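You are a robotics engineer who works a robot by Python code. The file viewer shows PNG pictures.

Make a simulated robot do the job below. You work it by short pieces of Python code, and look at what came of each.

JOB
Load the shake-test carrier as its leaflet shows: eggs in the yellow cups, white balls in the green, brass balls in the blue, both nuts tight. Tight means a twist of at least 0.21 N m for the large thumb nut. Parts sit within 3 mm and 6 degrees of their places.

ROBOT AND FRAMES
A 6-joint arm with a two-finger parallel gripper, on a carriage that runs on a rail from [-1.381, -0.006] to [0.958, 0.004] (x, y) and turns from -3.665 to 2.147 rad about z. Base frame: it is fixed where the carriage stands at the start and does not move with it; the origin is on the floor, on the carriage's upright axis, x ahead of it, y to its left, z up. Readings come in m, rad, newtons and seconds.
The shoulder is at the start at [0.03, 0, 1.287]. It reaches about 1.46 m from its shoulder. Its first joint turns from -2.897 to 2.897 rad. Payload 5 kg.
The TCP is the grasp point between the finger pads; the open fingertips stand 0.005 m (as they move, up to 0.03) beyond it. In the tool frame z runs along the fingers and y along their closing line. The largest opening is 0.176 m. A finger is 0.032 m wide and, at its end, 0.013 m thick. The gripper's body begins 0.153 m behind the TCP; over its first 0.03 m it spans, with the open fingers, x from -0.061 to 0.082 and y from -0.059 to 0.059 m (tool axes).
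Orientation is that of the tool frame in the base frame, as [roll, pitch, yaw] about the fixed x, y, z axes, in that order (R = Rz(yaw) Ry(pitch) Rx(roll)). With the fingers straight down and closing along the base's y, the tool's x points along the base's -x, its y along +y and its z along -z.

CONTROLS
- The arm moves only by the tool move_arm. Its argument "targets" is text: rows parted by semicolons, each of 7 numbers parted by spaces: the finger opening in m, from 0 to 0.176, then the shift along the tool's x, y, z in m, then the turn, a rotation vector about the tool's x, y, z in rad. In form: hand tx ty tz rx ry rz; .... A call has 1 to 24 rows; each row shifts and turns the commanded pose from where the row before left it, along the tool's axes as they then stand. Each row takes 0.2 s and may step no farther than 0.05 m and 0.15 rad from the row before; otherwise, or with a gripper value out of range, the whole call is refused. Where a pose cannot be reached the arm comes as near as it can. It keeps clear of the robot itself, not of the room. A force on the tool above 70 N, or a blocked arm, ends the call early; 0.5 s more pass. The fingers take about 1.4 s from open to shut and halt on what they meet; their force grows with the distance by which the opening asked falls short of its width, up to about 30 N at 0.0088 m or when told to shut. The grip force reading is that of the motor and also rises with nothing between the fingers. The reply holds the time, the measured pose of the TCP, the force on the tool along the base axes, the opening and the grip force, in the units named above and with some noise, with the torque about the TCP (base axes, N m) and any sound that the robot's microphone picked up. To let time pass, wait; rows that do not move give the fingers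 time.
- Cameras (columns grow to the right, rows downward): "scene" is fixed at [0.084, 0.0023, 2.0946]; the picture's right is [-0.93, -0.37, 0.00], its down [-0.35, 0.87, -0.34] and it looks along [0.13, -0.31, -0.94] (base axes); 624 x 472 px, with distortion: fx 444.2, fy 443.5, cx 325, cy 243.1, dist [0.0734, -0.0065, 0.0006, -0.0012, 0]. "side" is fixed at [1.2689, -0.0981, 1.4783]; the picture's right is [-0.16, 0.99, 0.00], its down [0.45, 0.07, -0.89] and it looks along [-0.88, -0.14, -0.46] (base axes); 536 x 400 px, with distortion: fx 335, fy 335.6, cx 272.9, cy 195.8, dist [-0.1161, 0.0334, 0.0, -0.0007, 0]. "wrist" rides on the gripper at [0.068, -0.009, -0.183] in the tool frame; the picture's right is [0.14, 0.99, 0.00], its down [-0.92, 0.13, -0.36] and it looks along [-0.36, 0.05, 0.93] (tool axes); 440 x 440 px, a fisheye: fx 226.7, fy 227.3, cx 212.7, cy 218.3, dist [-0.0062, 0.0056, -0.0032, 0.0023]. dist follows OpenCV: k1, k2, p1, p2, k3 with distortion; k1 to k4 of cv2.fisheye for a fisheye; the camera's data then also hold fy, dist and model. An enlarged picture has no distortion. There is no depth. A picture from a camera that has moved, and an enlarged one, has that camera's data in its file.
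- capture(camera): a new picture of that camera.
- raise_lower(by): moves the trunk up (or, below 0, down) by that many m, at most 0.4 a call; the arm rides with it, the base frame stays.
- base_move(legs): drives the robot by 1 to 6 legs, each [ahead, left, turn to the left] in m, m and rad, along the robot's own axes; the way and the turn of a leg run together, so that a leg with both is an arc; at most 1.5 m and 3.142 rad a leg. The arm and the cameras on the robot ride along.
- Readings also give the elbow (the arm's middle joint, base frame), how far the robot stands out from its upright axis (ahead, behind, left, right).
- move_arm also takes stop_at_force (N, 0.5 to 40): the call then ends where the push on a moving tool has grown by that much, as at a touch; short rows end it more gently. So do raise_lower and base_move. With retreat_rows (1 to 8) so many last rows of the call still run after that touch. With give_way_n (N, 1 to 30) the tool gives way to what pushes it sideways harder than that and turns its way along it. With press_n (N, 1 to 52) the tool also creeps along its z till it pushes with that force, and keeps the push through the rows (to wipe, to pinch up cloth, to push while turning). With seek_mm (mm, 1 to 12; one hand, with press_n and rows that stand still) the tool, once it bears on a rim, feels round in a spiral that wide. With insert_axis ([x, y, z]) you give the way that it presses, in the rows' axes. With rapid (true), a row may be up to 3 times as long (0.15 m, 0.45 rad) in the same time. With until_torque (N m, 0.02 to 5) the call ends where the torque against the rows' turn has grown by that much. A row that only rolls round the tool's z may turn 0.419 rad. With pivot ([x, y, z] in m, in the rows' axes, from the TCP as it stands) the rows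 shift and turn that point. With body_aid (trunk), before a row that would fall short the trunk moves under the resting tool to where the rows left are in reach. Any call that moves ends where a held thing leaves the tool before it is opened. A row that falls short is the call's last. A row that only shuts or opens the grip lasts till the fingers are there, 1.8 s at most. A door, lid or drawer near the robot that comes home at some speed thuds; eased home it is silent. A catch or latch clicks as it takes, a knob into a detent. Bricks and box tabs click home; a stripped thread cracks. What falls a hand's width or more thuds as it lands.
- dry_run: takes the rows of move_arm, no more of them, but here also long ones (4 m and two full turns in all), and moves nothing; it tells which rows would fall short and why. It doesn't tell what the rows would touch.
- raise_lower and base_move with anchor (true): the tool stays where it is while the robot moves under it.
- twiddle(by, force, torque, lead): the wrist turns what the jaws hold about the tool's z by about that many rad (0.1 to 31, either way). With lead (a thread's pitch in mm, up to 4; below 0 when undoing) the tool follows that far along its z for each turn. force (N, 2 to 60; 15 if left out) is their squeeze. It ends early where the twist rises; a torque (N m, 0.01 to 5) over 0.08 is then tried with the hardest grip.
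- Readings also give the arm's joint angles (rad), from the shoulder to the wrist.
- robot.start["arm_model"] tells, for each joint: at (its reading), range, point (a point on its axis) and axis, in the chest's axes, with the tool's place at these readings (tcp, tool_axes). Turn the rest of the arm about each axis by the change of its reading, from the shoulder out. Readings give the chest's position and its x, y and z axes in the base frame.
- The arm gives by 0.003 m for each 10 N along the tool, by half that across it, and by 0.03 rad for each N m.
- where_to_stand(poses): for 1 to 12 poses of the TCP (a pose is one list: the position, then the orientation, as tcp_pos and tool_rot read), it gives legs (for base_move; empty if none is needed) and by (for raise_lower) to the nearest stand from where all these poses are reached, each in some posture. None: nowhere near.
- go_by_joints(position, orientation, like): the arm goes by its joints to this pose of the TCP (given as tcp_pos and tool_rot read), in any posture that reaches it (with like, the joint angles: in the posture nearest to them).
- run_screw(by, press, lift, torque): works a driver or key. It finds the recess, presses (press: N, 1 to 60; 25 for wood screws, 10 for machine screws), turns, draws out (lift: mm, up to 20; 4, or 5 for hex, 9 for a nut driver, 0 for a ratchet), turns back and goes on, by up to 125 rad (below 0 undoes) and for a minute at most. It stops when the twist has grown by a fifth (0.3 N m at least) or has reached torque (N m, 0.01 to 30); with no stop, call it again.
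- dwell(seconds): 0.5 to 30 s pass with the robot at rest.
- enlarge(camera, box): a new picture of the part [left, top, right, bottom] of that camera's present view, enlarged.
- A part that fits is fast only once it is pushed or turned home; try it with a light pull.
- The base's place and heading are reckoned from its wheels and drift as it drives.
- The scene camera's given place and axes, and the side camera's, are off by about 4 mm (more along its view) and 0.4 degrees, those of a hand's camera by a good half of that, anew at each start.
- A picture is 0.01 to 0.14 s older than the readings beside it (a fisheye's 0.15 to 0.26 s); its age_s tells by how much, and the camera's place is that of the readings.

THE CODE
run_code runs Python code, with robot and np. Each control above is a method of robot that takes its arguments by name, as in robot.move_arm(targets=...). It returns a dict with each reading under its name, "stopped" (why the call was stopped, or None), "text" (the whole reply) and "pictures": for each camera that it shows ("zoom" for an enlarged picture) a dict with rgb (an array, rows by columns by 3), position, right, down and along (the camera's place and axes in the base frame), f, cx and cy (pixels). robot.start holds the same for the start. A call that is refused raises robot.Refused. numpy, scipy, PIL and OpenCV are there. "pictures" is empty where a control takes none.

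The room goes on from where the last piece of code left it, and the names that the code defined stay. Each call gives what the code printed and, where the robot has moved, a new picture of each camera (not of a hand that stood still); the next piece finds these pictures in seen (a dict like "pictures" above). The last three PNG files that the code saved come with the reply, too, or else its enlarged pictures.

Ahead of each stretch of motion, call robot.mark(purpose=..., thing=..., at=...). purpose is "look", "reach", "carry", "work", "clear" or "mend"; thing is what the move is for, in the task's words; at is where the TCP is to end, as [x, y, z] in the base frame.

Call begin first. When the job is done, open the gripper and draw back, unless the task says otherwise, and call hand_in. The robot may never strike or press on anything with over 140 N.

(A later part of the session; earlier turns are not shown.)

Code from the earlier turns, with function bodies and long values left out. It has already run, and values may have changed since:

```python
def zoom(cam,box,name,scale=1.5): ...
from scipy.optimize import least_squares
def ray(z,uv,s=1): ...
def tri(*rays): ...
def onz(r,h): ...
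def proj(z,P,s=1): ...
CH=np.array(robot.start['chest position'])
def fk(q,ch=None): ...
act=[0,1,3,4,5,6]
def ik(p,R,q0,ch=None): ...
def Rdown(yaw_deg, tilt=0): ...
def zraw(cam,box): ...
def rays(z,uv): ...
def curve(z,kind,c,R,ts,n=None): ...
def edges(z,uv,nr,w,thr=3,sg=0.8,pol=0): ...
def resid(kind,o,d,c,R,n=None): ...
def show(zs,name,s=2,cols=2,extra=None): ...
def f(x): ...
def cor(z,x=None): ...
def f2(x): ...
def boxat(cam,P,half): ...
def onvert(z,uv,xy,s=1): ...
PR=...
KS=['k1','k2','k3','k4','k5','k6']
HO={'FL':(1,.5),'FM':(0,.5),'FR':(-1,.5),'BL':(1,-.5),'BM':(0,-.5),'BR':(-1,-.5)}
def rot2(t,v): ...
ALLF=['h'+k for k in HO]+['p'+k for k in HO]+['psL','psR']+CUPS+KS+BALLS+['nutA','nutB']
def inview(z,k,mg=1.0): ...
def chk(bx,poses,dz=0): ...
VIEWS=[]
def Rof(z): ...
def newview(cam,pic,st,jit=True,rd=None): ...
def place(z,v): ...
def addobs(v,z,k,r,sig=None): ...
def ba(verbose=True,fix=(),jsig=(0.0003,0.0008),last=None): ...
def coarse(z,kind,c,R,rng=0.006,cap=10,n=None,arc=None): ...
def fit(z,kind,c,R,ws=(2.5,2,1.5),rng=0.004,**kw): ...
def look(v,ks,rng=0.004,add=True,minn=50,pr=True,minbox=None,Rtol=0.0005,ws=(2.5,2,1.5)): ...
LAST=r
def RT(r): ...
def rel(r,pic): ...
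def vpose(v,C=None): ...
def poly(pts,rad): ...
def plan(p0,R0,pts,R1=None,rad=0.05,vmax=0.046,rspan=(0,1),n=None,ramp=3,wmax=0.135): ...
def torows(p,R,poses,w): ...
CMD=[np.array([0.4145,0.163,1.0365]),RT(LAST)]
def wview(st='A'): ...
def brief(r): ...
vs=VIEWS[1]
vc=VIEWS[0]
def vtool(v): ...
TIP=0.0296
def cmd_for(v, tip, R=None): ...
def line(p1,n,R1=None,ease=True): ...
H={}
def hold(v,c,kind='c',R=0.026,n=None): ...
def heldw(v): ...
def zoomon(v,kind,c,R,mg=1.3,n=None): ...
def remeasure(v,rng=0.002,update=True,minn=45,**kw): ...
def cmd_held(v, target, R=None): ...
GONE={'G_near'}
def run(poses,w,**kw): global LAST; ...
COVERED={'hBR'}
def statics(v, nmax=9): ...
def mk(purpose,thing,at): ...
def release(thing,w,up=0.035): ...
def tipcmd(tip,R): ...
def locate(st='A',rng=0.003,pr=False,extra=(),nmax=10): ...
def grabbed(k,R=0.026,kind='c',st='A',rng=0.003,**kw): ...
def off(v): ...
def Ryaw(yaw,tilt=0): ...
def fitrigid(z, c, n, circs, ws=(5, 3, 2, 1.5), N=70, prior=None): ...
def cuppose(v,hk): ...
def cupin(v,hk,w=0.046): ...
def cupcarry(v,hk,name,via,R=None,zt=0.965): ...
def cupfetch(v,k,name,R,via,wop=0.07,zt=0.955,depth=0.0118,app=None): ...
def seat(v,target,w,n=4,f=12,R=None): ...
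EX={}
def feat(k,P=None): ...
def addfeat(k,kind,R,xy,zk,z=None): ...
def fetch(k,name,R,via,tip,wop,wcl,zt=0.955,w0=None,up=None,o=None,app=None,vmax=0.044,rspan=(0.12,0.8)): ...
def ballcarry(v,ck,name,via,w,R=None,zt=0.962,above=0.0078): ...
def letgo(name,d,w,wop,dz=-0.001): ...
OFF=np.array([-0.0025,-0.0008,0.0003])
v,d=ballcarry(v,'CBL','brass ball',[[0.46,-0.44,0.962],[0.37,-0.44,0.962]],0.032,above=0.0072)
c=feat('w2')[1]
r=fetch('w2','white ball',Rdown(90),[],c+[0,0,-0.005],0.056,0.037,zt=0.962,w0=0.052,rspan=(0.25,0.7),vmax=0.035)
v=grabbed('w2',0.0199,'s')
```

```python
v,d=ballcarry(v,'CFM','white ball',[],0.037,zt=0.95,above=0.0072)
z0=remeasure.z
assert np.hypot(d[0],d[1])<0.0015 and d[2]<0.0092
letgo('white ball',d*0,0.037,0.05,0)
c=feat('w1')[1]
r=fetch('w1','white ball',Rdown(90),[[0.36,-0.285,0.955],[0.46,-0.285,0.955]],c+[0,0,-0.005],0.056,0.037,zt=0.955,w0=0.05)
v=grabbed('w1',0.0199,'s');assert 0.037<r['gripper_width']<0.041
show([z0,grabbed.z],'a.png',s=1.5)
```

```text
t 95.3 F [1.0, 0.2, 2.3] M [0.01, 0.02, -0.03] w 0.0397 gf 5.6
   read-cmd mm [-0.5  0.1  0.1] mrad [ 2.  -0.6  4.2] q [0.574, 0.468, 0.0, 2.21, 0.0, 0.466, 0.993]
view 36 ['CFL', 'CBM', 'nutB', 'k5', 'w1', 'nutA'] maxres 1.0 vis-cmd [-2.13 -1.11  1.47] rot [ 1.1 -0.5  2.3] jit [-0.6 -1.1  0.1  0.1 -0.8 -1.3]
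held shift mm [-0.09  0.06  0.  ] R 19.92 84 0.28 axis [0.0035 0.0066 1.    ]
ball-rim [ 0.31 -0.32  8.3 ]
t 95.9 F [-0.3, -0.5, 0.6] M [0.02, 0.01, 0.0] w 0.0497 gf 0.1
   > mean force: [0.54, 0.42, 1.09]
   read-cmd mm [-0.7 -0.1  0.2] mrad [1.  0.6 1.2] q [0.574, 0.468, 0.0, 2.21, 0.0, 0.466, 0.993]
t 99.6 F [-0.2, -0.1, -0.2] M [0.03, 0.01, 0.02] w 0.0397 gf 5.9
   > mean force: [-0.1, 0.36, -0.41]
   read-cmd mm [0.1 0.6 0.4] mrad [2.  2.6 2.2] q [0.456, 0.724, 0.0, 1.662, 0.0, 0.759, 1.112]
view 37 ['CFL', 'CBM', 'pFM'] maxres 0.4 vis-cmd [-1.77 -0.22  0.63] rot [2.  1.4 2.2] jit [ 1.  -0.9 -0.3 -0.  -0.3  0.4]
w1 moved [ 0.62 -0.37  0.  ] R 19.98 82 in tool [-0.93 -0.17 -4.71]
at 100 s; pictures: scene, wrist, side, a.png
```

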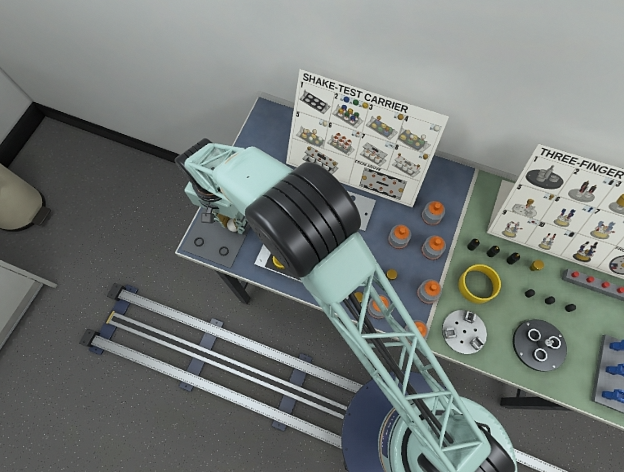

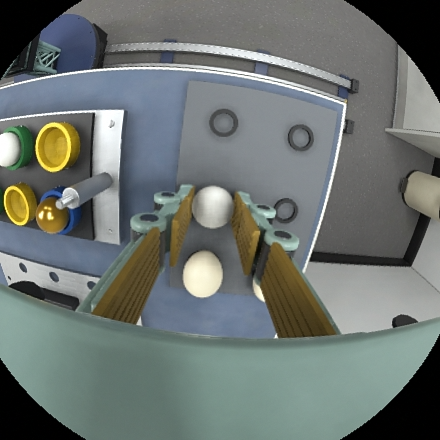

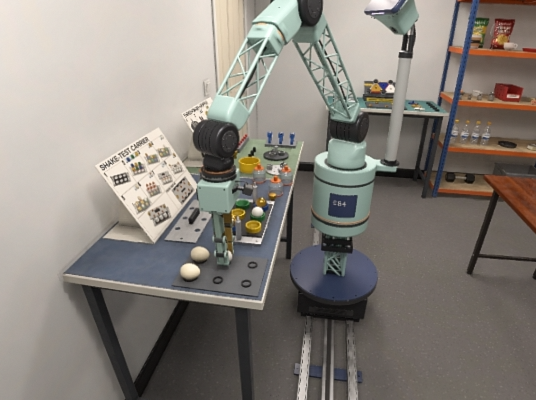

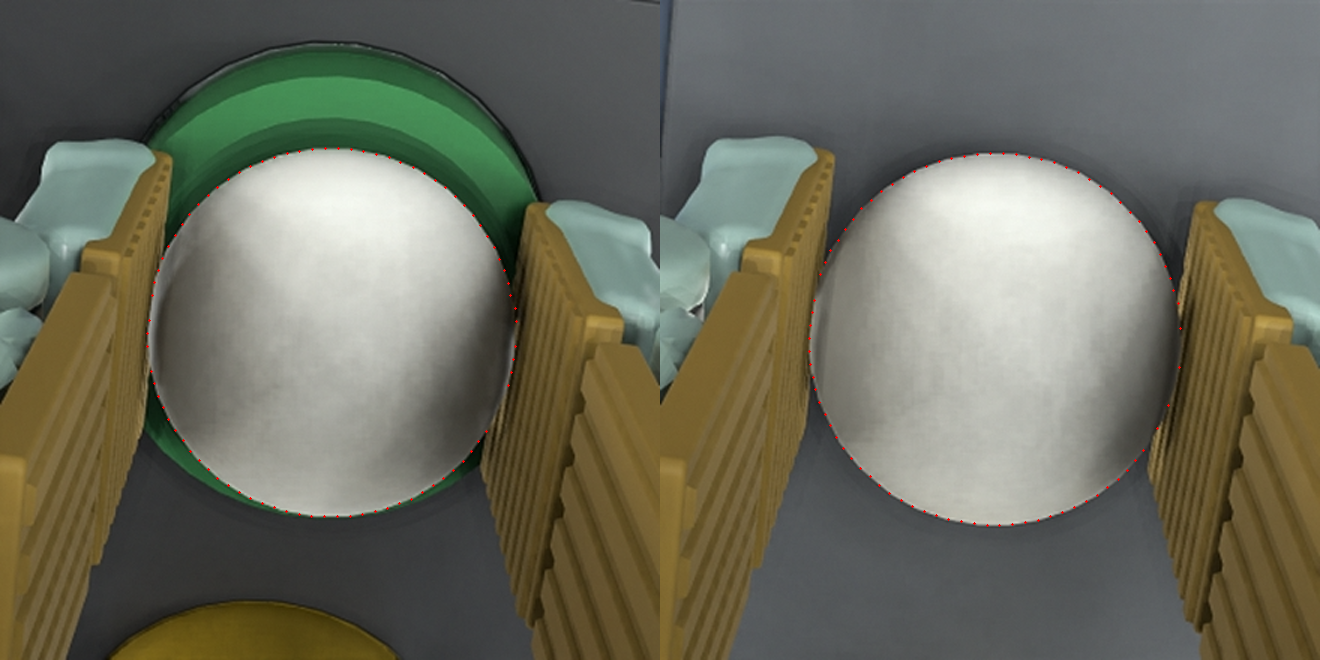

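```python
EGGZ={'egg2':[(v,zoomon(v,'s',[0.515,-0.441,0.876],0.03,1.2))],'egg1':[]}
v,d=ballcarry(v,'CBR','white ball',[[0.44,-0.44,0.962],[0.30,-0.43,0.962]],0.037,zt=0.962,above=0.0075)
assert np.hypot(d[0],d[1])<0.0015 and d[2]<0.0095
letgo('white ball',d*0,0.037,0.05,0)
for k,c in [('egg2',[0.515,-0.441,0.876]),('egg1',[0.595,-0.441,0.876])]:
    for vv in (vs,vc): EGGZ[k].append((vv,zoomon(vv,'s',c,0.03,1.2)))
show([z for k in EGGZ for _,z in EGGZ[k]]+[remeasure.z],'a.png',s=1,cols=3)
```

```text
t 103.2 F [0.5, -1.3, -0.4] M [0.0, 0.06, 0.02] w 0.0397 gf 5.0
   read-cmd mm [-0.4  1.2 -0. ] mrad [2.  3.6 2.2] q [0.747, 0.454, 0.0, 2.236, -0.002, 0.456, 0.82]
view 38 ['pFR', 'nutB', 'CFL', 'nutA', 'psR', 'k5'] maxres 0.5 vis-cmd [-2.19 -0.25  1.4 ] rot [2.5 1.8 2.7] jit [ 0.1  0.2  0.7  0.4 -0.3  0.6]
held shift mm [ 0.04 -0.03  0.  ] R 20.01 83 0.28 axis [ 0.0004 -0.0005  1.    ]
ball-rim [0.37 0.53 8.64]
t 103.9 F [-0.1, -0.3, 0.2] M [-0.01, 0.02, 0.0] w 0.0496 gf 0.0
   > mean force: [-0.01, -0.11, 0.07]
   read-cmd mm [-0.4  1.1  0.1] mrad [2.  2.6 2.2] q [0.747, 0.454, 0.0, 2.236, -0.002, 0.456, 0.822]
at 104 s; pictures: scene, wrist, side, a.png
```

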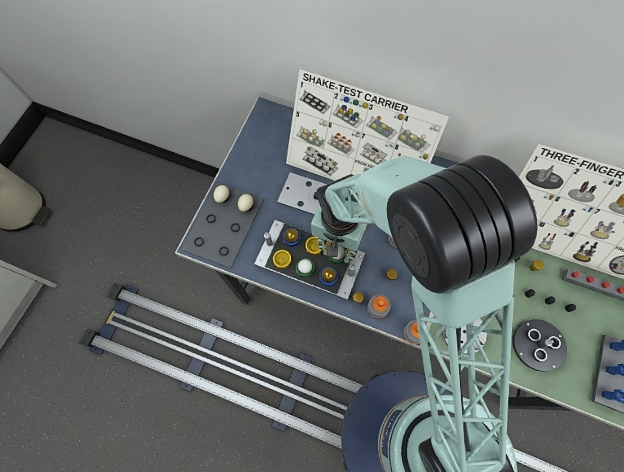

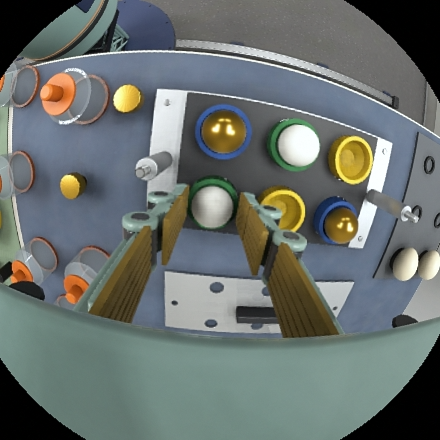

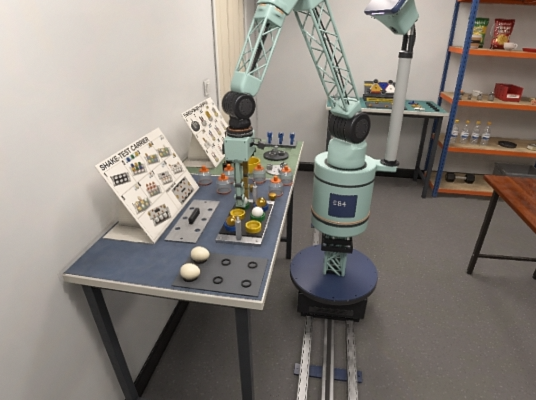

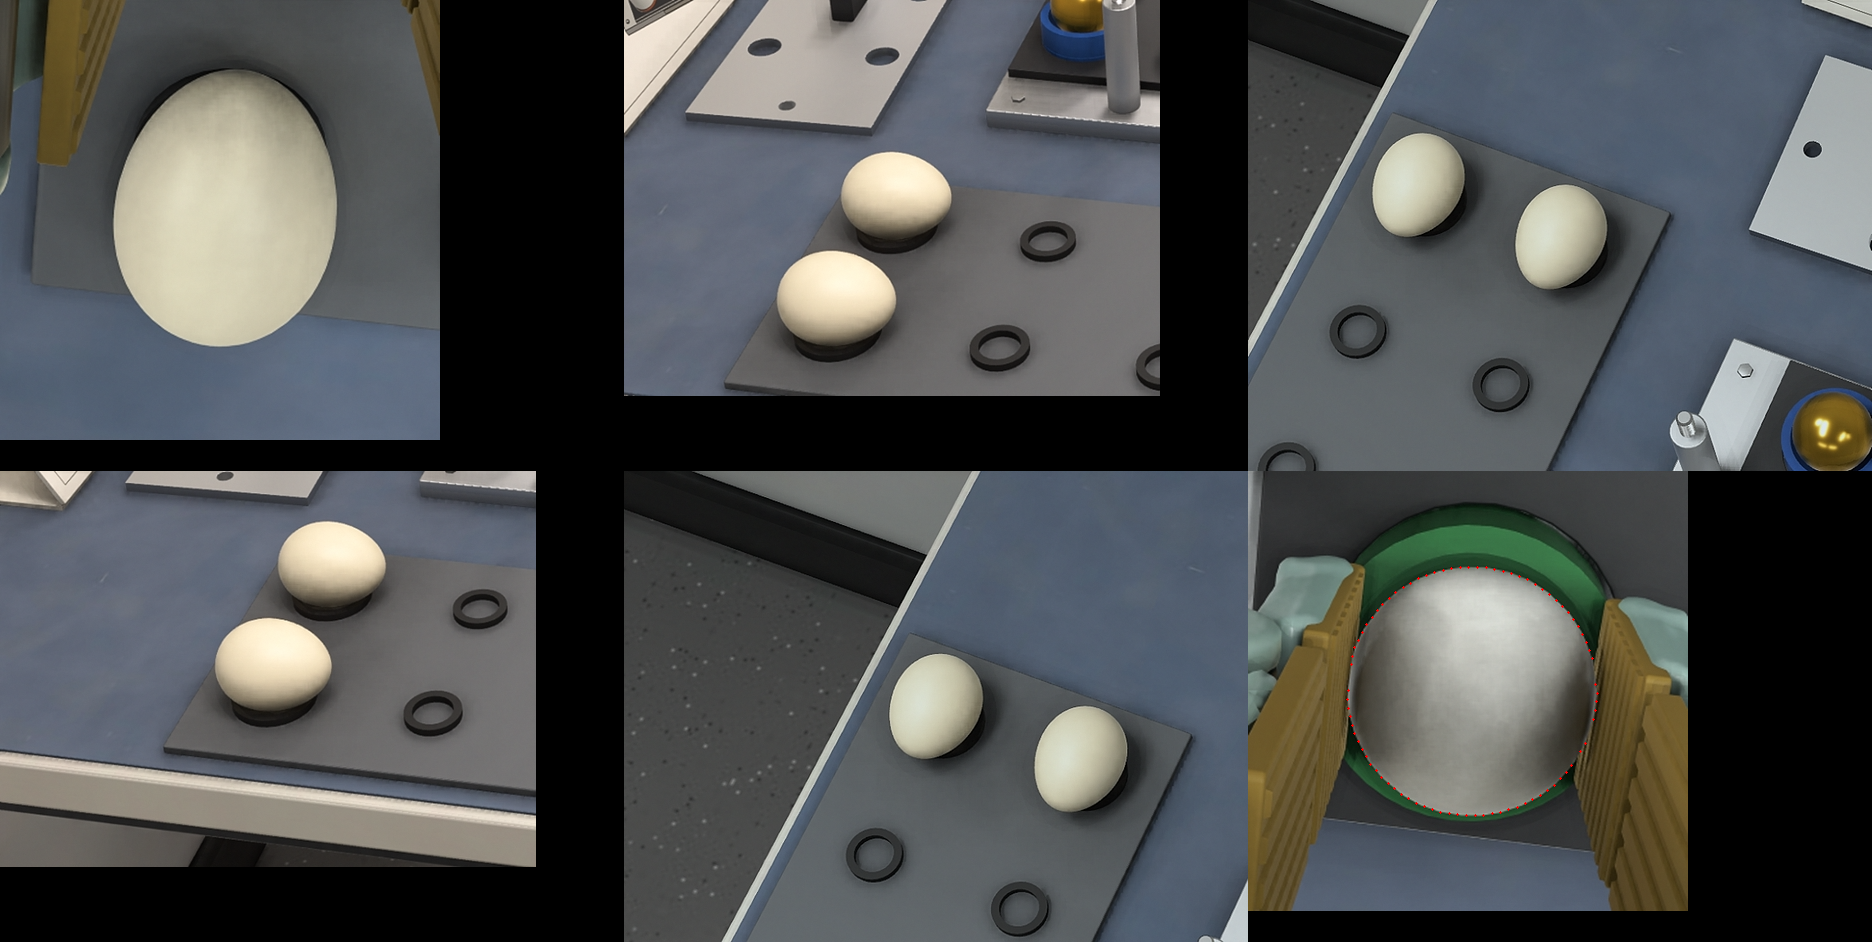

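```python
TT=np.cos(np.linspace(0,np.pi,241))
def eggprof(sh): return sh[0]*TT, sh[1]*np.sqrt(1-TT**2)*(1-sh[2]*TT)
def support(N,e,sh):
    zt,rt=eggprof(sh);ca=N@e;sa=np.sqrt(np.clip(1-ca**2,1e-12,1));Hh=ca[:,None]*zt+sa[:,None]*rt;i=Hh.argmax(1)
    u=(N-ca[:,None]*e)/sa[:,None]
    return Hh.max(1), zt[i][:,None]*e+rt[i][:,None]*u
def eggsil(z,c,e,sh,n=72):
    o=z['position'];vv=c-o;D=np.linalg.norm(vv);vv/=D;a=np.cross(vv,[0.3,0.1,1.]);a/=np.linalg.norm(a);b=np.cross(vv,a)
    ts=np.linspace(0,2*np.pi,n,endpoint=False);U=np.cos(ts)[:,None]*a+np.sin(ts)[:,None]*b;s_=np.full(n,sh[1]/D)
    for _ in range(4):
        N=U*np.sqrt(1-s_**2)[:,None]-s_[:,None]*vv;h_,P=support(N,e,sh);s_=h_/D
    P=P+c;uv=proj(z,P);tg=proj(z,P+1e-4*np.cross(N,vv))-uv;tg/=np.linalg.norm(tg,axis=1)[:,None]
    return uv,tg,N
def eggfit(zs,c,e,sh,free=False,ws=(10,6,3,2,1.5),thr=4,mask=None,prior=None):
    c=np.array(c,float);e=np.array(e,float);sh=np.array(sh,float);c00=c.copy()
    for w in ws:
        PL=[]
        for z in zs:
            uv,tg,N=eggsil(z,c,e,sh);ee,ok=edges(z,uv,np.stack([-tg[:,1],tg[:,0]],1),w,thr)
            if mask is not None: ok&=mask(z,uv)
            Np=np.cross(rays(z,ee),rays(z,ee+tg));Np/=np.linalg.norm(Np,axis=1)[:,None];Np*=np.sign((Np*N).sum(1))[:,None]
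            PL.append((z,Np[ok],ee[ok],max(np.linalg.norm(c-z['position'])/z['f'],0.0002)))
        a=np.cross(e,[1,0.1,0]);a/=np.linalg.norm(a);b=np.cross(e,a)
        def un(x):
            e2=e+x[3]*a+x[4]*b;return c+x[:3],e2/np.linalg.norm(e2),(sh+x[5:8] if free else sh)
        def f(x):
            c2,e2,s2=un(x)
            return np.concatenate([(Np@(c2-z['position'])+support(Np,e2,s2)[0])/px for z,Np,_,px in PL]+[(c2-c00)/0.01])
        s=least_squares(f,np.zeros(8 if free else 5),loss='cauchy',f_scale=0.6,x_scale=([1e-3]*3+[0.03]*2+[1e-3,1e-3,0.03])[:8 if free else 5])
        c,e,sh=un(s.x)
    i=0;info=[]
    for z,Np,ee,px in PL:
        rr=s.fun[i:i+len(Np)];i+=len(Np);inl=np.abs(rr)<1.2;z['_draw']=[ee[inl]];info.append((int(inl.sum()),round(float(np.sqrt(np.mean(rr[inl]**2))),2)))
    return c,e,sh,info
EG={}
zs=[place(z,vv) for vv,z in EGGZ['egg2']]
c,e,SH,info=eggfit(zs,[0.515,-0.441,0.876],[0,1,0],[0.028,0.0215,0.08],free=True);print(c,e,SH,info);EG['egg2']=(c,e)
zs1=[place(z,vv) for vv,z in EGGZ['egg1']]
c,e,sh,info=eggfit(zs1,[0.595,-0.441,0.876],[0,1,0],SH,free=True);print(c,e,sh,info);EG['egg1']=(c,e)
zt_,rt_=eggprof(SH);print('widest at',zt_[rt_.argmax()],2*rt_.max())
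v=locate()
h=feat('CFL')[1];zy=zoomon(v,'c',h,0.026,1.15)
for R_,dzs in [(0.0215,[0]),(0.019,[-0.008,-0.010,-0.012]),(0.0095,[-0.016,-0.018,-0.02])]:
    for dz in dzs:
        r1=fit(zy,'c',h+[0,0,dz],R_,thr=1.5,rng=0.002)
        if r1: print(R_,dz,np.round((r1['c']-h)[:2]*1000,2),round(r1['R']*1000,2),r1['n'])
show(zs+zs1+[zy],'a.png',s=1,cols=3)
```

```text
[ 0.5155 -0.4413  0.8756] [-0.0058  1.      0.0021] [0.0279 0.0216 0.1001] [(72, 0.12), (70, 0.19), (72, 0.16)]
[ 0.5955 -0.441   0.8755] [-0.0052  1.      0.0048] [0.0279 0.0216 0.096 ] [(72, 0.15), (72, 0.12)]
widest at -0.002921098514870378 0.043322351735317344
view 39 ['pFR', 'nutB', 'CFL', 'nutA', 'psR', 'k5'] maxres 0.4 vis-cmd [-1.72 -0.54  0.27] rot [1.9 1.5 2.8] jit [ 0.5 -0.1 -0.6  0.5 -0.3  0.5]
0.0215 0 [-0.01 -0.08] 21.73 90
0.019 -0.008 [-0.36 -0.1 ] 19.39 55
0.019 -0.01 [ 1.01 -0.05] 19.56 55
0.019 -0.012 [ 0.21 -1.19] 19.07 26
0.0095 -0.016 [-0.68 -0.09] 9.9 89
0.0095 -0.018 [ 0.64 -0.04] 9.99 89
0.0095 -0.02 [1.97 0.01] 10.08 89
at 104 s; pictures: a.png
```

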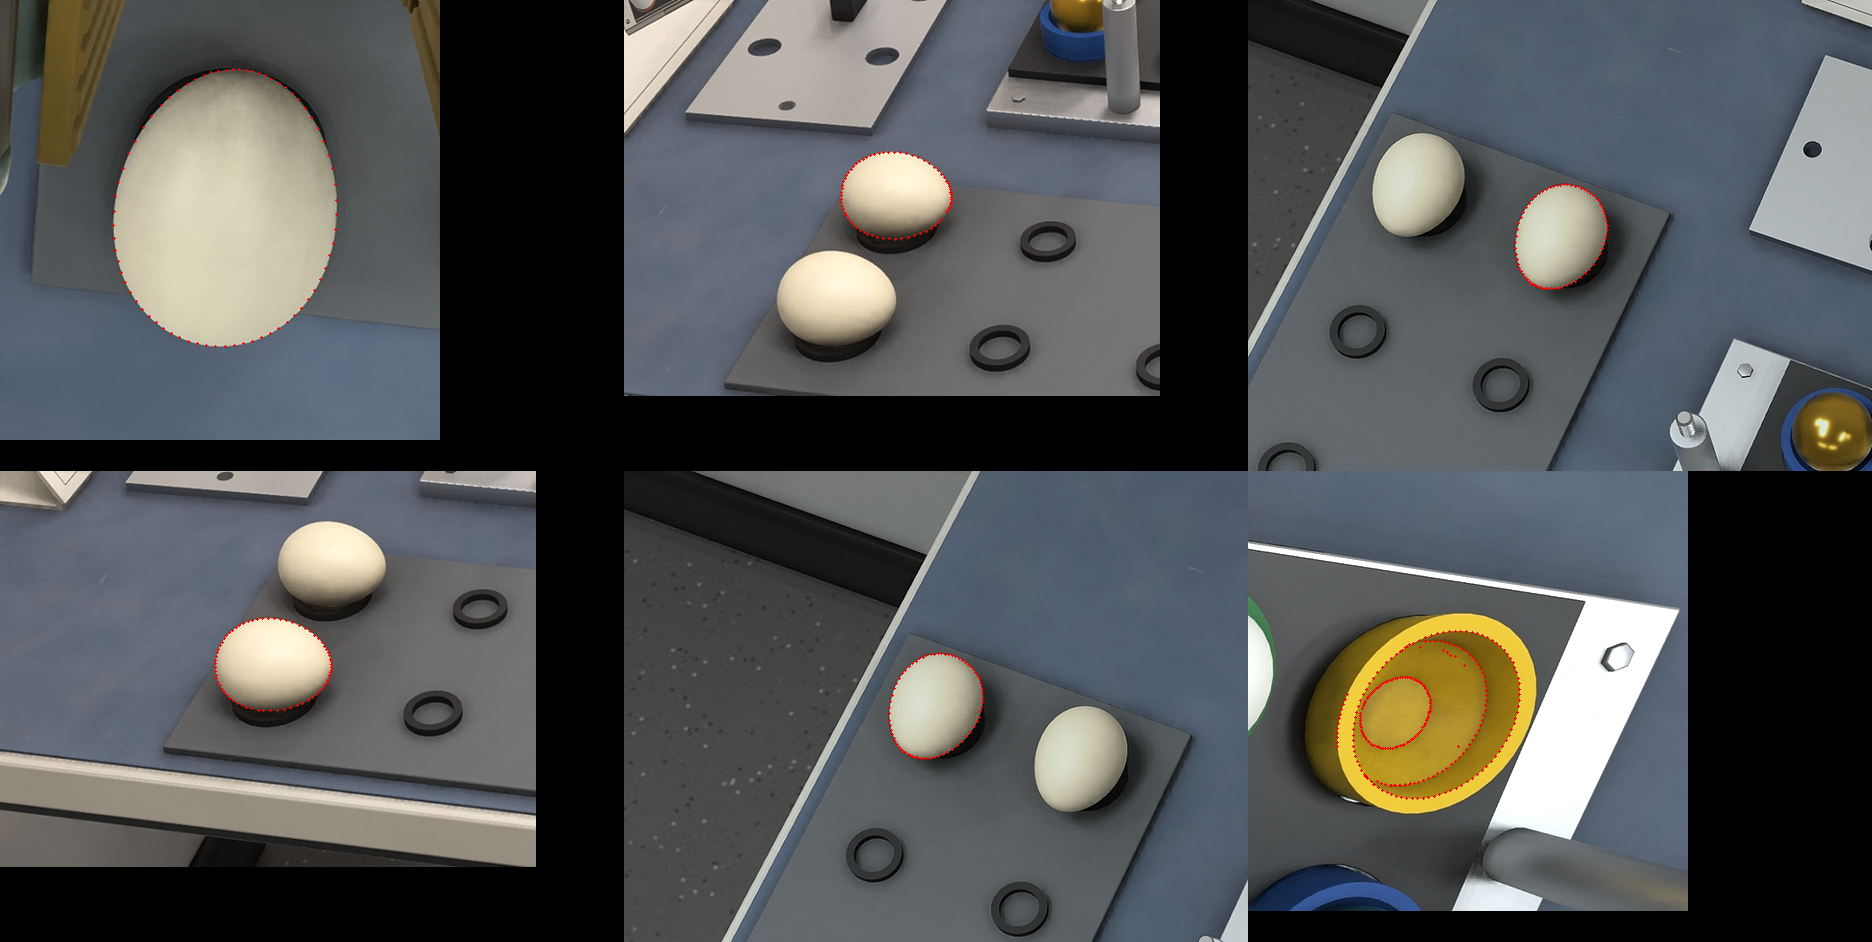

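```python
print({k:round(PR[k],4) for k in ['br1z','br2z','w1z','w2z','zcup','zh','zcc','zpl','zdisc','znut']})
ZT=PR['br2z']-0.02;ZM=PR['br1z']-0.02
def handpts(w):
    # points on the hand in tool axes, origin at the fingertip midpoint
    P=[]
    for sgn in (1,-1):
        for zz in np.arange(0,-0.185,-0.004):
            hx=0.016 if zz>-0.032 else 0.021;th=0.016 if zz>-0.025 else 0.025
            y0=w/2 if zz>-0.095 else w/2+(0.03-w/2)*min(1,(-zz-0.095)/0.085)
            for x in np.linspace(-hx,hx,7):
                for y in np.linspace(y0,y0+th,4): P.append((x,sgn*y,zz))
    for zz in np.arange(-0.183,-0.26,-0.012):
        for x in np.linspace(-0.042,0.042,6):
            for y in np.linspace(-0.062,0.062,8): P.append((x,y,zz))
    for zz in np.arange(-0.183,-0.24,-0.01):
        for x in (-0.062,0.07,0.09):
            for y in (-0.027,0,0.02): P.append((x,y,zz))
    for zz in np.arange(-0.26,-0.43,-0.02):
        for a in np.arange(0,6.28,0.5): P.append((0.062*np.cos(a),0.062*np.sin(a),zz))
    return np.array(P)
def sdcyl(P,xy,R,ztop):
    dr=np.hypot(P[:,0]-xy[0],P[:,1]-xy[1])-R;dz=P[:,2]-ztop
    return np.where((dr>0)&(dz>0),np.hypot(dr,dz),np.maximum(dr,dz))
def clear(tip,R,w,eggs=(),skip=(),covers=None):
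    P=handpts(w)@R.T+tip;D={}
    D['table']=(P[:,2]-np.where((P[:,0]>0.47)&(P[:,0]<0.64)&(P[:,1]>-0.485),ZM,ZT))[P[:,1]<-0.21].min(initial=1)
    for s_ in 'LR':
        xy=feat('post'+s_)[1];D['post'+s_]=min(sdcyl(P,xy,0.009,0.93).min(),sdcyl(P,xy,0.004,0.947).min())
    for hk in HO:
        c=feat('h'+hk)[1];D['cup'+hk]=sdcyl(P,c,0.026,PR['zcc']).min()
        if hk in ('BL','BR','FM','FR'): D['ball'+hk]=np.linalg.norm(P-[c[0],c[1],PR['zcc']+0.0065],axis=1).min()-0.02
    for k in KS:
        if k not in GONE: D[k]=sdcyl(P,feat(k)[1],0.03,0.93).min()
    for i,c in enumerate(eggs): D['egg%d'%i]=np.linalg.norm(P-c,axis=1).min()-0.025
    s_=(P[:,1]+0.622)*0.871+(P[:,2]-0.853)*0.492;al=-(P[:,1]+0.622)*0.492+(P[:,2]-0.853)*0.871
    out=np.hypot(np.clip(np.maximum(0.04-P[:,0],P[:,0]-0.467),0,None),np.clip(al-0.302,0,None));D['leaflet']=np.hypot(np.clip(s_,0,None),out).min()
    D['handle']=np.linalg.norm(np.clip(np.abs(P-[PR['px'],PR['py'],0.85])-[0.042,0.008,0.03],0,None),axis=1).min()
    return sorted([(round(float(d)*1000,1),k) for k,d in D.items() if k not in skip])[:4]
AL=35;LOC=np.array([-0.011,0,-0.004])
def waist(c,e): return c-0.0029*e
CHA=CH+[-0.25,0,-0.2]
Rpick=Rdown(90.3,AL)
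for k,o in (('egg2','egg1'),('egg1',None)):
    tip=waist(*EG[k])-Rpick@LOC;print(k,tip,clear(tip,Rpick,0.058,[EG[o][0]] if o else []),ik(tipcmd(tip,Rpick),Rpick,[0.3,0.7,0,1.8,-1,0.7,2],CHA))
for hk in ('BM','FL'):
    for yaw in (90,70,60,45,30):
        Rp=Rdown(yaw,AL-90);tip=feat('C'+hk)[1]+[0,0,0.0085]-Rp@LOC
        print(hk,yaw,clear(tip,Rp,0.052,skip=['cup'+hk]),clear(tip,Rp,0.052)[0],np.round(ik(tipcmd(tip,Rp),Rp,[0.9,0.7,0,1.8,0.6,1.2,0.6],CHA)[0],2))
```

```text
{'br1z': np.float64(0.8743), 'br2z': np.float64(0.8693), 'w1z': np.float64(0.8761), 'w2z': np.float64(0.8696), 'zcup': np.float64(0.8717), 'zh': np.float64(0.8676), 'zcc': np.float64(0.8836), 'zpl': np.float64(0.8556), 'zdisc': np.float64(0.9105), 'znut': np.float64(0.8773)}
egg2 [ 0.5155 -0.4375  0.866 ] [(2.6, 'table'), (9.4, 'egg0'), (55.0, 'postL'), (93.3, 'cupBL')] (array([ 0.3031,  0.7486,  0.    ,  1.8153, -1.0668,  0.6741,  2.1561]), np.float64(1.6716599065539074e-12), np.float64(0.7503596505903793))
egg1 [ 0.5955 -0.4372  0.8659] [(2.4, 'table'), (134.3, 'postL'), (173.1, 'cupBL'), (179.0, 'ballBL')] (array([ 0.2745,  0.8276,  0.    ,  1.6139, -0.9353,  0.7547,  2.0128]), np.float64(9.602971863243917e-10), np.float64(0.9517444266912123))
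BM 90 [(0.0, 'leaflet'), (4.3, 'cupBR'), (4.7, 'cupBL'), (9.9, 'ballBR')] (0.0, 'leaflet') [0.94 0.88 0.   1.65 0.5  1.48 0.34]
BM 70 [(-0.5, 'ballBR'), (8.7, 'cupBR'), (10.0, 'cupBL'), (11.3, 'ballBL')] (-0.5, 'ballBR') [1.04 0.82 0.   1.83 0.72 1.31 0.39]
BM 60 [(-3.4, 'ballBR'), (11.6, 'cupBR'), (13.9, 'ballBL'), (14.4, 'cupBL')] (-3.4, 'ballBR') [1.07 0.78 0.   1.93 0.84 1.22 0.39]
BM 45 [(0.9, 'ballBR'), (16.4, 'cupBR'), (19.9, 'ballFM'), (20.3, 'ballBL')] (0.9, 'ballBR') [1.12 0.73 0.   2.09 1.06 1.09 0.34]
BM 30 [(7.5, 'ballBR'), (13.7, 'ballFM'), (14.0, 'cupFM'), (18.1, 'cupBR')] (2.1, 'cupBM') [1.15 0.69 0.   2.25 1.34 0.99 0.24]
FL 90 [(-3.2, 'postL'), (4.1, 'cupFM'), (9.6, 'ballFM'), (21.5, 'ballBL')] (-3.2, 'postL') [0.82 0.87 0.   1.68 0.6  1.43 0.39]
FL 70 [(-0.9, 'ballFM'), (5.6, 'postL'), (8.5, 'cupFM'), (10.4, 'ballBL')] (-0.9, 'ballFM') [0.9  0.8  0.   1.88 0.83 1.25 0.41]
FL 60 [(-3.7, 'ballFM'), (7.1, 'postL'), (7.4, 'ballBL'), (11.5, 'cupFM')] (-3.7, 'ballFM') [0.94 0.77 0.   1.98 0.96 1.15 0.39]
FL 45 [(0.5, 'ballBL'), (0.9, 'ballFM'), (14.5, 'postL'), (16.4, 'cupBL')] (0.5, 'ballBL') [0.97 0.72 0.   2.15 1.21 1.03 0.32]
FL 30 [(-3.1, 'ballBL'), (7.4, 'ballFM'), (11.6, 'cupBL'), (12.4, 'postL')] (-3.1, 'ballBL') [0.98 0.68 0.   2.31 1.54 0.96 0.18]
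at 104 s; pictures: none, as the robot has not moved
```

```python
def handpts(w):
    P=[]
    for sgn in (1,-1):
        for zz in np.arange(0,-0.185,-0.003):
            y0=w/2 if zz>-0.095 else w/2+(0.03-w/2)*min(1,(-zz-0.095)/0.085)
            hx=0.016 if zz>-0.033 else 0.021
            for x in np.linspace(-hx,hx,9):
                th=(0.0135 if abs(x)>0.011 else 0.0135+min(0.011,-zz*0.3)) if zz>-0.033 else 0.025
                for y in np.linspace(y0,y0+th,4): P.append((x,sgn*y,zz))
    for zz in np.arange(-0.183,-0.26,-0.012):
        for x in np.linspace(-0.042,0.042,6):
            for y in np.linspace(-0.062,0.062,8): P.append((x,y,zz))
    for zz in np.arange(-0.183,-0.24,-0.01):
        for x in (-0.062,0.07,0.09):
            for y in (-0.027,0,0.02): P.append((x,y,zz))
    for zz in np.arange(-0.26,-0.43,-0.02):
        for a in np.arange(0,6.28,0.5): P.append((0.062*np.cos(a),0.062*np.sin(a),zz))
    return np.array(P)
for AL,xc in ((40,0.0097),(45,0.0078)):
    LOC=np.array([-xc,0,-0.0038]);Rpick=Rdown(90.3,AL);tip=waist(*EG['egg2'])-Rpick@LOC
    print('AL',AL,clear(tip,Rpick,0.058,[EG['egg1'][0]]))
    for hk,yaws in (('BM',(100,90,80,45,30,15,0)),('FL',(90,80,70,45,20,10,0,-15))):
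        for yaw in yaws:
            Rp=Rdown(yaw,AL-90);tip=feat('C'+hk)[1]+[0,0,0.009]-Rp@LOC
            q,e_,m_=ik(tipcmd(tip,Rp),Rp,[0.9,0.7,0,1.8,0.6,1.2,0.6],CHA)
            print(hk,yaw,clear(tip,Rp,0.05),np.round(q[act],2),round(m_,2))
```

```text
AL 40 [(1.9, 'table'), (9.3, 'egg0'), (54.0, 'postL'), (93.1, 'cupBL')]
BM 100 [(1.7, 'cupBM'), (8.6, 'cupBL'), (9.0, 'cupBR'), (10.3, 'ballBL')] [0.88 0.86 1.62 0.39 1.47 0.31] 0.53
BM 90 [(1.7, 'cupBM'), (7.5, 'cupBR'), (8.0, 'cupBL'), (11.4, 'ballBR')] [0.93 0.84 1.69 0.48 1.4  0.36] 0.61
BM 80 [(1.7, 'cupBM'), (8.3, 'cupBR'), (9.5, 'ballBR'), (9.7, 'cupBL')] [0.98 0.81 1.77 0.58 1.32 0.4 ] 0.69
BM 45 [(1.7, 'cupBM'), (3.4, 'ballBR'), (17.9, 'cupBR'), (19.2, 'ballFM')] [1.09 0.7  2.1  1.03 1.02 0.39] 0.47
BM 30 [(1.7, 'cupBM'), (10.8, 'ballBR'), (15.0, 'ballFM'), (16.0, 'cupFM')] [1.11 0.65 2.25 1.31 0.91 0.31] 0.32
BM 15 [(1.7, 'cupBM'), (10.7, 'cupFM'), (13.5, 'ballFM'), (15.9, 'ballBR')] [1.11 0.62 2.4  1.67 0.85 0.16] 0.16
BM 0 [(1.7, 'cupBM'), (7.9, 'cupFM'), (11.8, 'ballFM'), (22.9, 'ballFR')] [1.05 0.59 2.54 2.08 0.87 0.01] 0.03
FL 90 [(-2.2, 'postL'), (1.7, 'cupFL'), (7.2, 'cupFM'), (11.1, 'ballFM')] [0.81 0.83 1.71 0.57 1.35 0.41] 0.66
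FL 80 [(1.7, 'cupFL'), (3.1, 'postL'), (8.1, 'cupFM'), (9.1, 'ballFM')] [0.85 0.8  1.8  0.68 1.26 0.44] 0.74
FL 70 [(1.6, 'ballFM'), (1.7, 'cupFL'), (6.6, 'postL'), (10.0, 'cupFM')] [0.88 0.76 1.9  0.8  1.17 0.45] 0.67
FL 45 [(1.7, 'cupFL'), (3.1, 'ballBL'), (3.4, 'ballFM'), (15.1, 'postL')] [0.94 0.68 2.15 1.18 0.96 0.38] 0.41
FL 20 [(1.7, 'cupFL'), (2.9, 'ballBL'), (10.3, 'cupBL'), (13.9, 'ballFM')] [0.92 0.61 2.4  1.76 0.84 0.16] 0.16
FL 10 [(1.7, 'cupFL'), (8.5, 'cupBL'), (10.3, 'ballBL'), (18.3, 'ballFM')] [0.89 0.6  2.5  2.04 0.85 0.05] 0.07
FL 0 [(1.7, 'cupFL'), (7.9, 'cupBL'), (12.0, 'ballBL'), (23.9, 'ballFM')] [ 0.83  0.59  2.58  2.33  0.89 -0.02] -0.01
FL -15 [(1.7, 'cupFL'), (11.0, 'cupBL'), (13.5, 'ballBL'), (15.4, 'ballFM')] [ 0.69  0.59  2.66  2.75  0.97 -0.05] -0.1
AL 45 [(1.8, 'table'), (9.3, 'egg0'), (53.9, 'postL'), (93.0, 'cupBL')]
BM 100 [(0.5, 'cupBM'), (7.9, 'cupBL'), (9.2, 'cupBR'), (10.1, 'ballBL')] [0.87 0.82 1.66 0.37 1.38 0.32] 0.62
BM 90 [(0.5, 'cupBM'), (7.4, 'cupBR'), (7.9, 'cupBL'), (11.3, 'ballBR')] [0.92 0.8  1.73 0.46 1.32 0.37] 0.69
BM 80 [(0.5, 'cupBM'), (7.5, 'cupBR'), (9.6, 'ballBR'), (9.8, 'cupBL')] [0.96 0.77 1.8  0.56 1.24 0.42] 0.77
BM 45 [(0.5, 'cupBM'), (4.6, 'ballBR'), (17.2, 'cupBR'), (17.7, 'ballFM')] [1.06 0.66 2.11 1.   0.94 0.45] 0.46
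BM 30 [(0.5, 'cupBM'), (12.7, 'ballBR'), (13.6, 'ballFM'), (15.7, 'cupFM')] [1.08 0.62 2.25 1.27 0.83 0.38] 0.32
BM 15 [(0.5, 'cupBM'), (11.0, 'cupFM'), (13.2, 'ballFM'), (18.2, 'ballBR')] [1.07 0.58 2.39 1.63 0.76 0.25] 0.18
BM 0 [(0.5, 'cupBM'), (7.8, 'cupFM'), (11.7, 'ballFM'), (25.2, 'ballFR')] [1.02 0.55 2.51 2.05 0.75 0.1 ] 0.05
FL 90 [(-2.2, 'postL'), (0.5, 'cupFL'), (7.1, 'cupFM'), (10.9, 'ballFM')] [0.79 0.79 1.75 0.55 1.27 0.43] 0.74
FL 80 [(0.5, 'cupFL'), (3.1, 'postL'), (7.2, 'cupFM'), (9.3, 'ballFM')] [0.83 0.76 1.83 0.65 1.19 0.47] 0.74
FL 70 [(0.5, 'cupFL'), (2.4, 'ballFM'), (6.6, 'postL'), (8.9, 'cupFM')] [0.86 0.73 1.92 0.77 1.1  0.49] 0.65
FL 45 [(0.5, 'cupFL'), (4.3, 'ballBL'), (4.6, 'ballFM'), (13.1, 'postL')] [0.91 0.64 2.15 1.14 0.88 0.45] 0.41
FL 20 [(0.5, 'cupFL'), (3.6, 'ballBL'), (9.2, 'cupBL'), (16.2, 'ballFM')] [0.89 0.58 2.39 1.72 0.74 0.25] 0.18
FL 10 [(0.5, 'cupFL'), (7.8, 'cupBL'), (10.1, 'ballBL'), (20.6, 'ballFM')] [0.85 0.56 2.47 2.01 0.73 0.15] 0.1
FL 0 [(0.5, 'cupFL'), (7.9, 'cupBL'), (11.9, 'ballBL'), (26.1, 'ballFM')] [0.79 0.55 2.54 2.31 0.75 0.06] 0.03
FL -15 [(0.5, 'cupFL'), (11.2, 'cupBL'), (13.1, 'ballBL'), (17.7, 'ballFM')] [ 0.67  0.54  2.62  2.74  0.8  -0.01] -0.05
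at 104 s; pictures: none, as the robot has not moved
```

```python
AL=40;LOC=np.array([-0.0095,0,-0.0038]);Rpick=Rdown(90.3,AL)
OFF=np.array([-0.002,-0.0005,0.0003])
def sweep(ps,w,**kw):
    res=[clear(p+R[:,2]*TIP+OFF,R,w,**kw)[0] for p,R in ps];print('sweep',res)
    q=np.array(LAST['joint angles']);qs=[]
    for p,R in ps:
        q,e_,m_=ik(p+OFF,R,q,CHA);qs.append(q[act])
    qs=np.array(qs);print('q end',np.round(qs[-1],2),'max step',np.round(np.abs(np.diff(qs,axis=0)).max(0),2),'min j6',qs[:,4].min().round(2))
tip=waist(*EG['egg2'])-Rpick@LOC;tgt=tipcmd(tip,Rpick)-OFF
pre=tgt-Rpick[:,2]*0.03
ps=plan(*CMD,[np.r_[CMD[0][:2],0.965],[0.33,-0.42,0.97],tgt-Rpick[:,2]*0.085,pre],Rpick,rad=0.035,vmax=0.042,rspan=(0.15,0.8),ramp=4)
sweep(ps,0.058,eggs=[EG['egg1'][0]])
print(robot.dry_run(targets=torows(*CMD,ps,0.058))['text'])
mk('reach','egg',tgt)
r=run(ps+[ps[-1]],[0.05]*3+[0.058]*(len(ps)-2))
v=locate(pr=True)
z=zoomon(v,'s',EG['egg2'][0],0.03,1.25);show([z,zoomon(vs,'s',EG['egg2'][0],0.05)],'a.png',s=1.5)
```

```text
sweep [(4.6, 'postR'), (10.4, 'postR'), (25.3, 'ballBR'), (28.8, 'ballBR'), (29.0, 'ballBL'), (32.0, 'ballBL'), (26.9, 'ballBL'), (24.6, 'ballBL'), (12.4, 'postL'), (17.7, 'postL'), (44.4, 'postL'), (37.3, 'egg0'), (24.8, 'egg0'), (19.7, 'egg0')]
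q end [ 0.25  0.73  1.84 -1.16  0.75  2.27] max step [0.09 0.05 0.07 0.26 0.08 0.32] min j6 0.48
every row is in reach
t 107.1 F [-0.8, -0.6, 0.3] M [0.01, 0.0, -0.01] w 0.0575 gf 0.0
   read-cmd mm [ 0.6 -0.3 -0. ] mrad [ 2.1 -2.7 -2.7] q [0.248, 0.731, 0.0, 1.845, -1.154, 0.745, 2.276]
wrist CFL [ 1.15 -1.6 ] R 25.68 90 0.04 
view 40 ['CFL'] maxres 0.3 vis-cmd [-1.97  1.83  0.94] rot [ 4.  -3.1 -0.6] jit [-0.8  1.   0.3  0.1  0.1 -0.2]
at 107 s; pictures: scene, wrist, side, a.png
```

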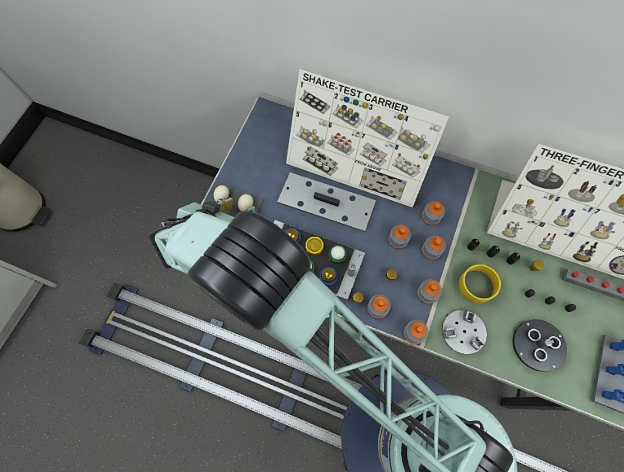

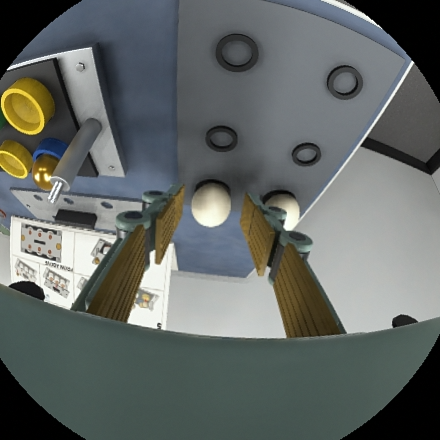

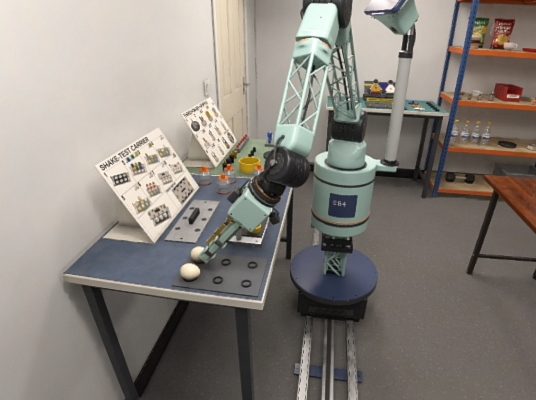

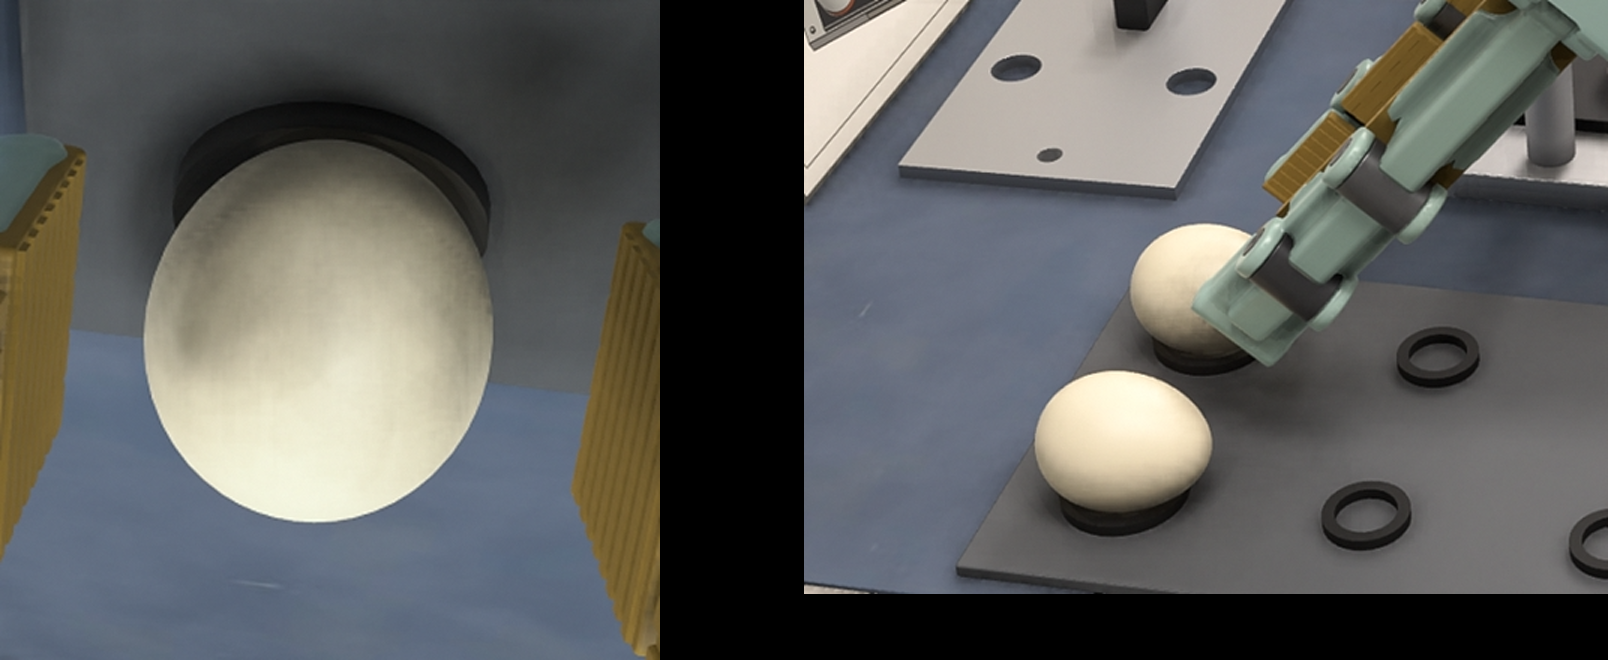

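```python
for k,xy in {'rA':(0.5955,-0.361),'rB':(0.595,-0.281),'rC':(0.515,-0.2815),'rD':(0.5155,-0.3615)}.items(): addfeat(k,'c',0.0095,xy,'zr',0.8575)
zz=place(EGGZ['egg2'][2][1],vc)
for R_ in (0.0095,0.013):
    r1=fit(zz,'c',feat('rD')[1],R_,rng=0.003);print(R_,r1['c'],r1['R'],r1['n'],r1['rms'])
v=VIEWS[-1];zw=zoomon(v,'c',feat('rC')[1],0.016)
for R_ in (0.0095,0.013):
    r1=fit(zw,'c',feat('rC')[1],R_,rng=0.004);print(R_,r1['c'],r1['R'],r1['n'],r1['rms'])
show([zz,zw],'a.png',s=1.5)
ze=zoomon(v,'s',EG['egg2'][0],0.03,1.25)
c,e,_,info=eggfit([ze],*EG['egg2'],SH,ws=(16,10,6,3,2));print((c-EG['egg2'][0])*1000,e,info)
```

```text
0.0095 [ 0.5151 -0.3634  0.8575] 0.009250352711818469 85 0.3362024904532708
0.013 [ 0.5149 -0.3632  0.8575] 0.014376688295585572 62 0.2644301324185328
0.0095 [ 0.513  -0.2846  0.8575] 0.009429157263897814 43 0.3173490502801768
0.013 [ 0.5143 -0.2795  0.8575] 0.013095167424949693 17 0.3646533188753503
[-0.9568 -0.3764 -0.2147] [-0.0095  0.9999 -0.0039] [(72, 0.1)]
at 107 s; pictures: a.png
```

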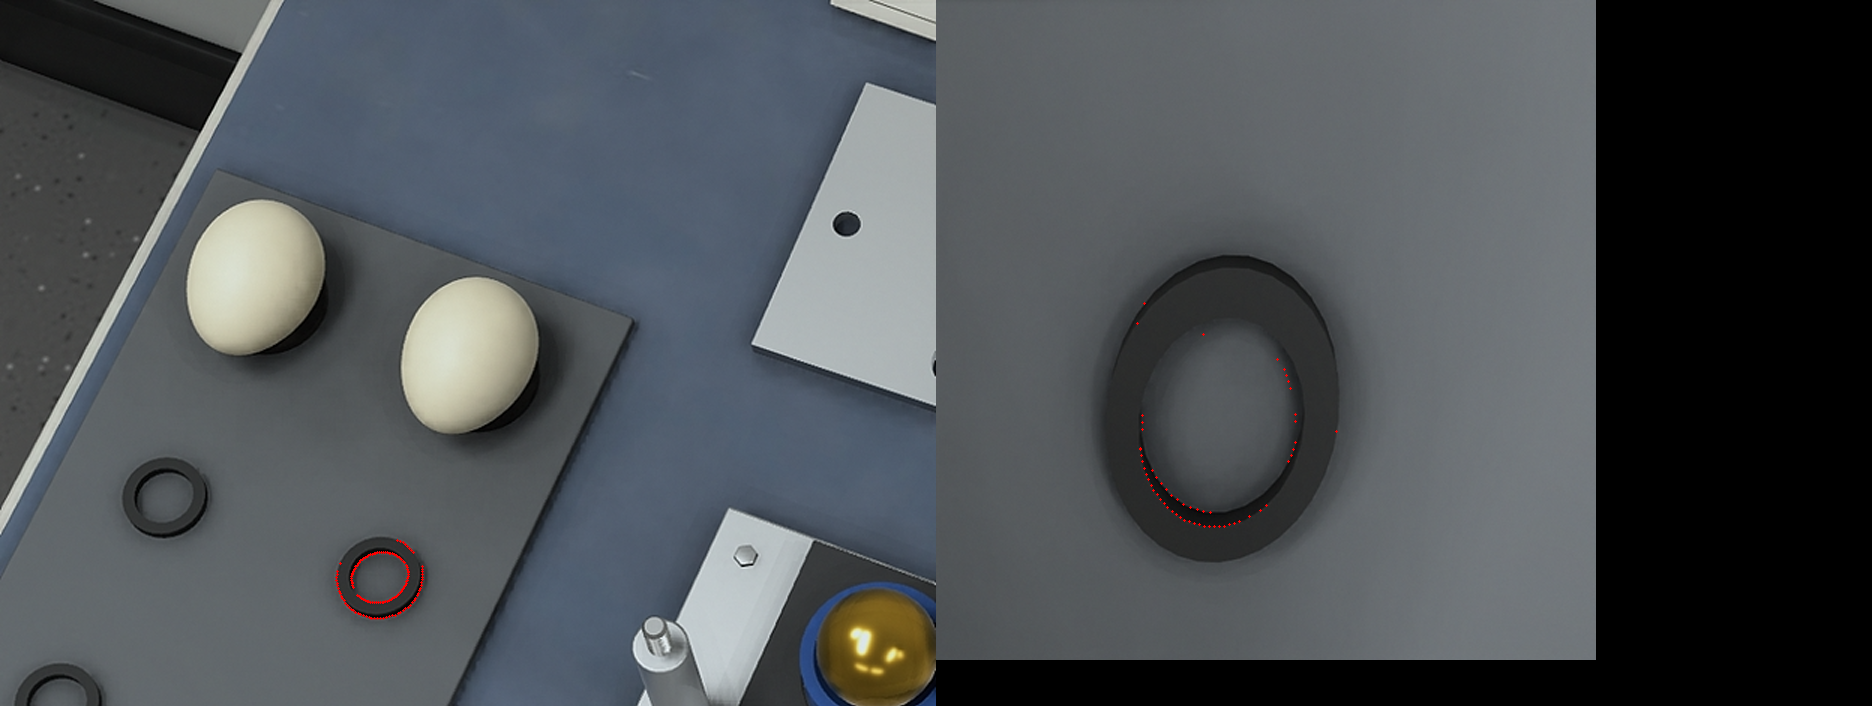

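```python
for k in ('rA','rB','rC','rD'):
    ALLF.remove(k);del PR[k+'x'],PR[k+'y'],EX[k]
del PR['zr']
m,Rv=vtool(v);tip=waist(c,e)-Rv@LOC;tgt=cmd_for(v,tip);print(tip,clear(tip,Rv,0.058,[EG['egg1'][0]]))
EGv=(c,e)
ps=line(tgt,4)
r=run(ps,0.058,stop_at_force=6)
assert not r['stopped']
WE=0.0402
r=run([ps[-1]]*2,WE)
v=wview();ze=zoomon(v,'s',c,0.03,1.25)
c2,e2,_,info=eggfit([ze],c,e,SH,ws=(20,10,6,3,2));m,Rv=vtool(v);print('waist in tool',Rv.T@(waist(c2,e2)-m)*1000,'axis',e2,info)
show([ze,zoomon(vs,'s',c,0.04)],'a.png',s=1.5)
```

```text
[ 0.5146 -0.4397  0.8664] [(1.8, 'table'), (10.2, 'egg0'), (52.9, 'postL'), (92.1, 'cupBL')]
t 108.8 F [0.7, 1.3, 1.4] M [0.02, 0.07, -0.06] w 0.0583 gf 0.0
   read-cmd mm [-0.4  0.7  1.2] mrad [ 2.1 -2.7 -2.7] q [0.276, 0.764, 0.0, 1.84, -1.199, 0.721, 2.304]
t 109.5 F [-0.4, -0.6, 1.3] M [0.02, 0.0, 0.03] w 0.0421 gf 4.4
   > mean force: [-0.2, -0.25, 0.41]
   read-cmd mm [-0.5  0.5  1.3] mrad [ 2.1 -2.7 -2.7] q [0.276, 0.764, 0.0, 1.84, -1.199, 0.721, 2.304]
waist in tool [-8.0259 -0.2426 -5.3111] axis [0.0035 0.9999 0.0096] [(63, 0.14)]
at 110 s; pictures: scene, wrist, side, a.png
```

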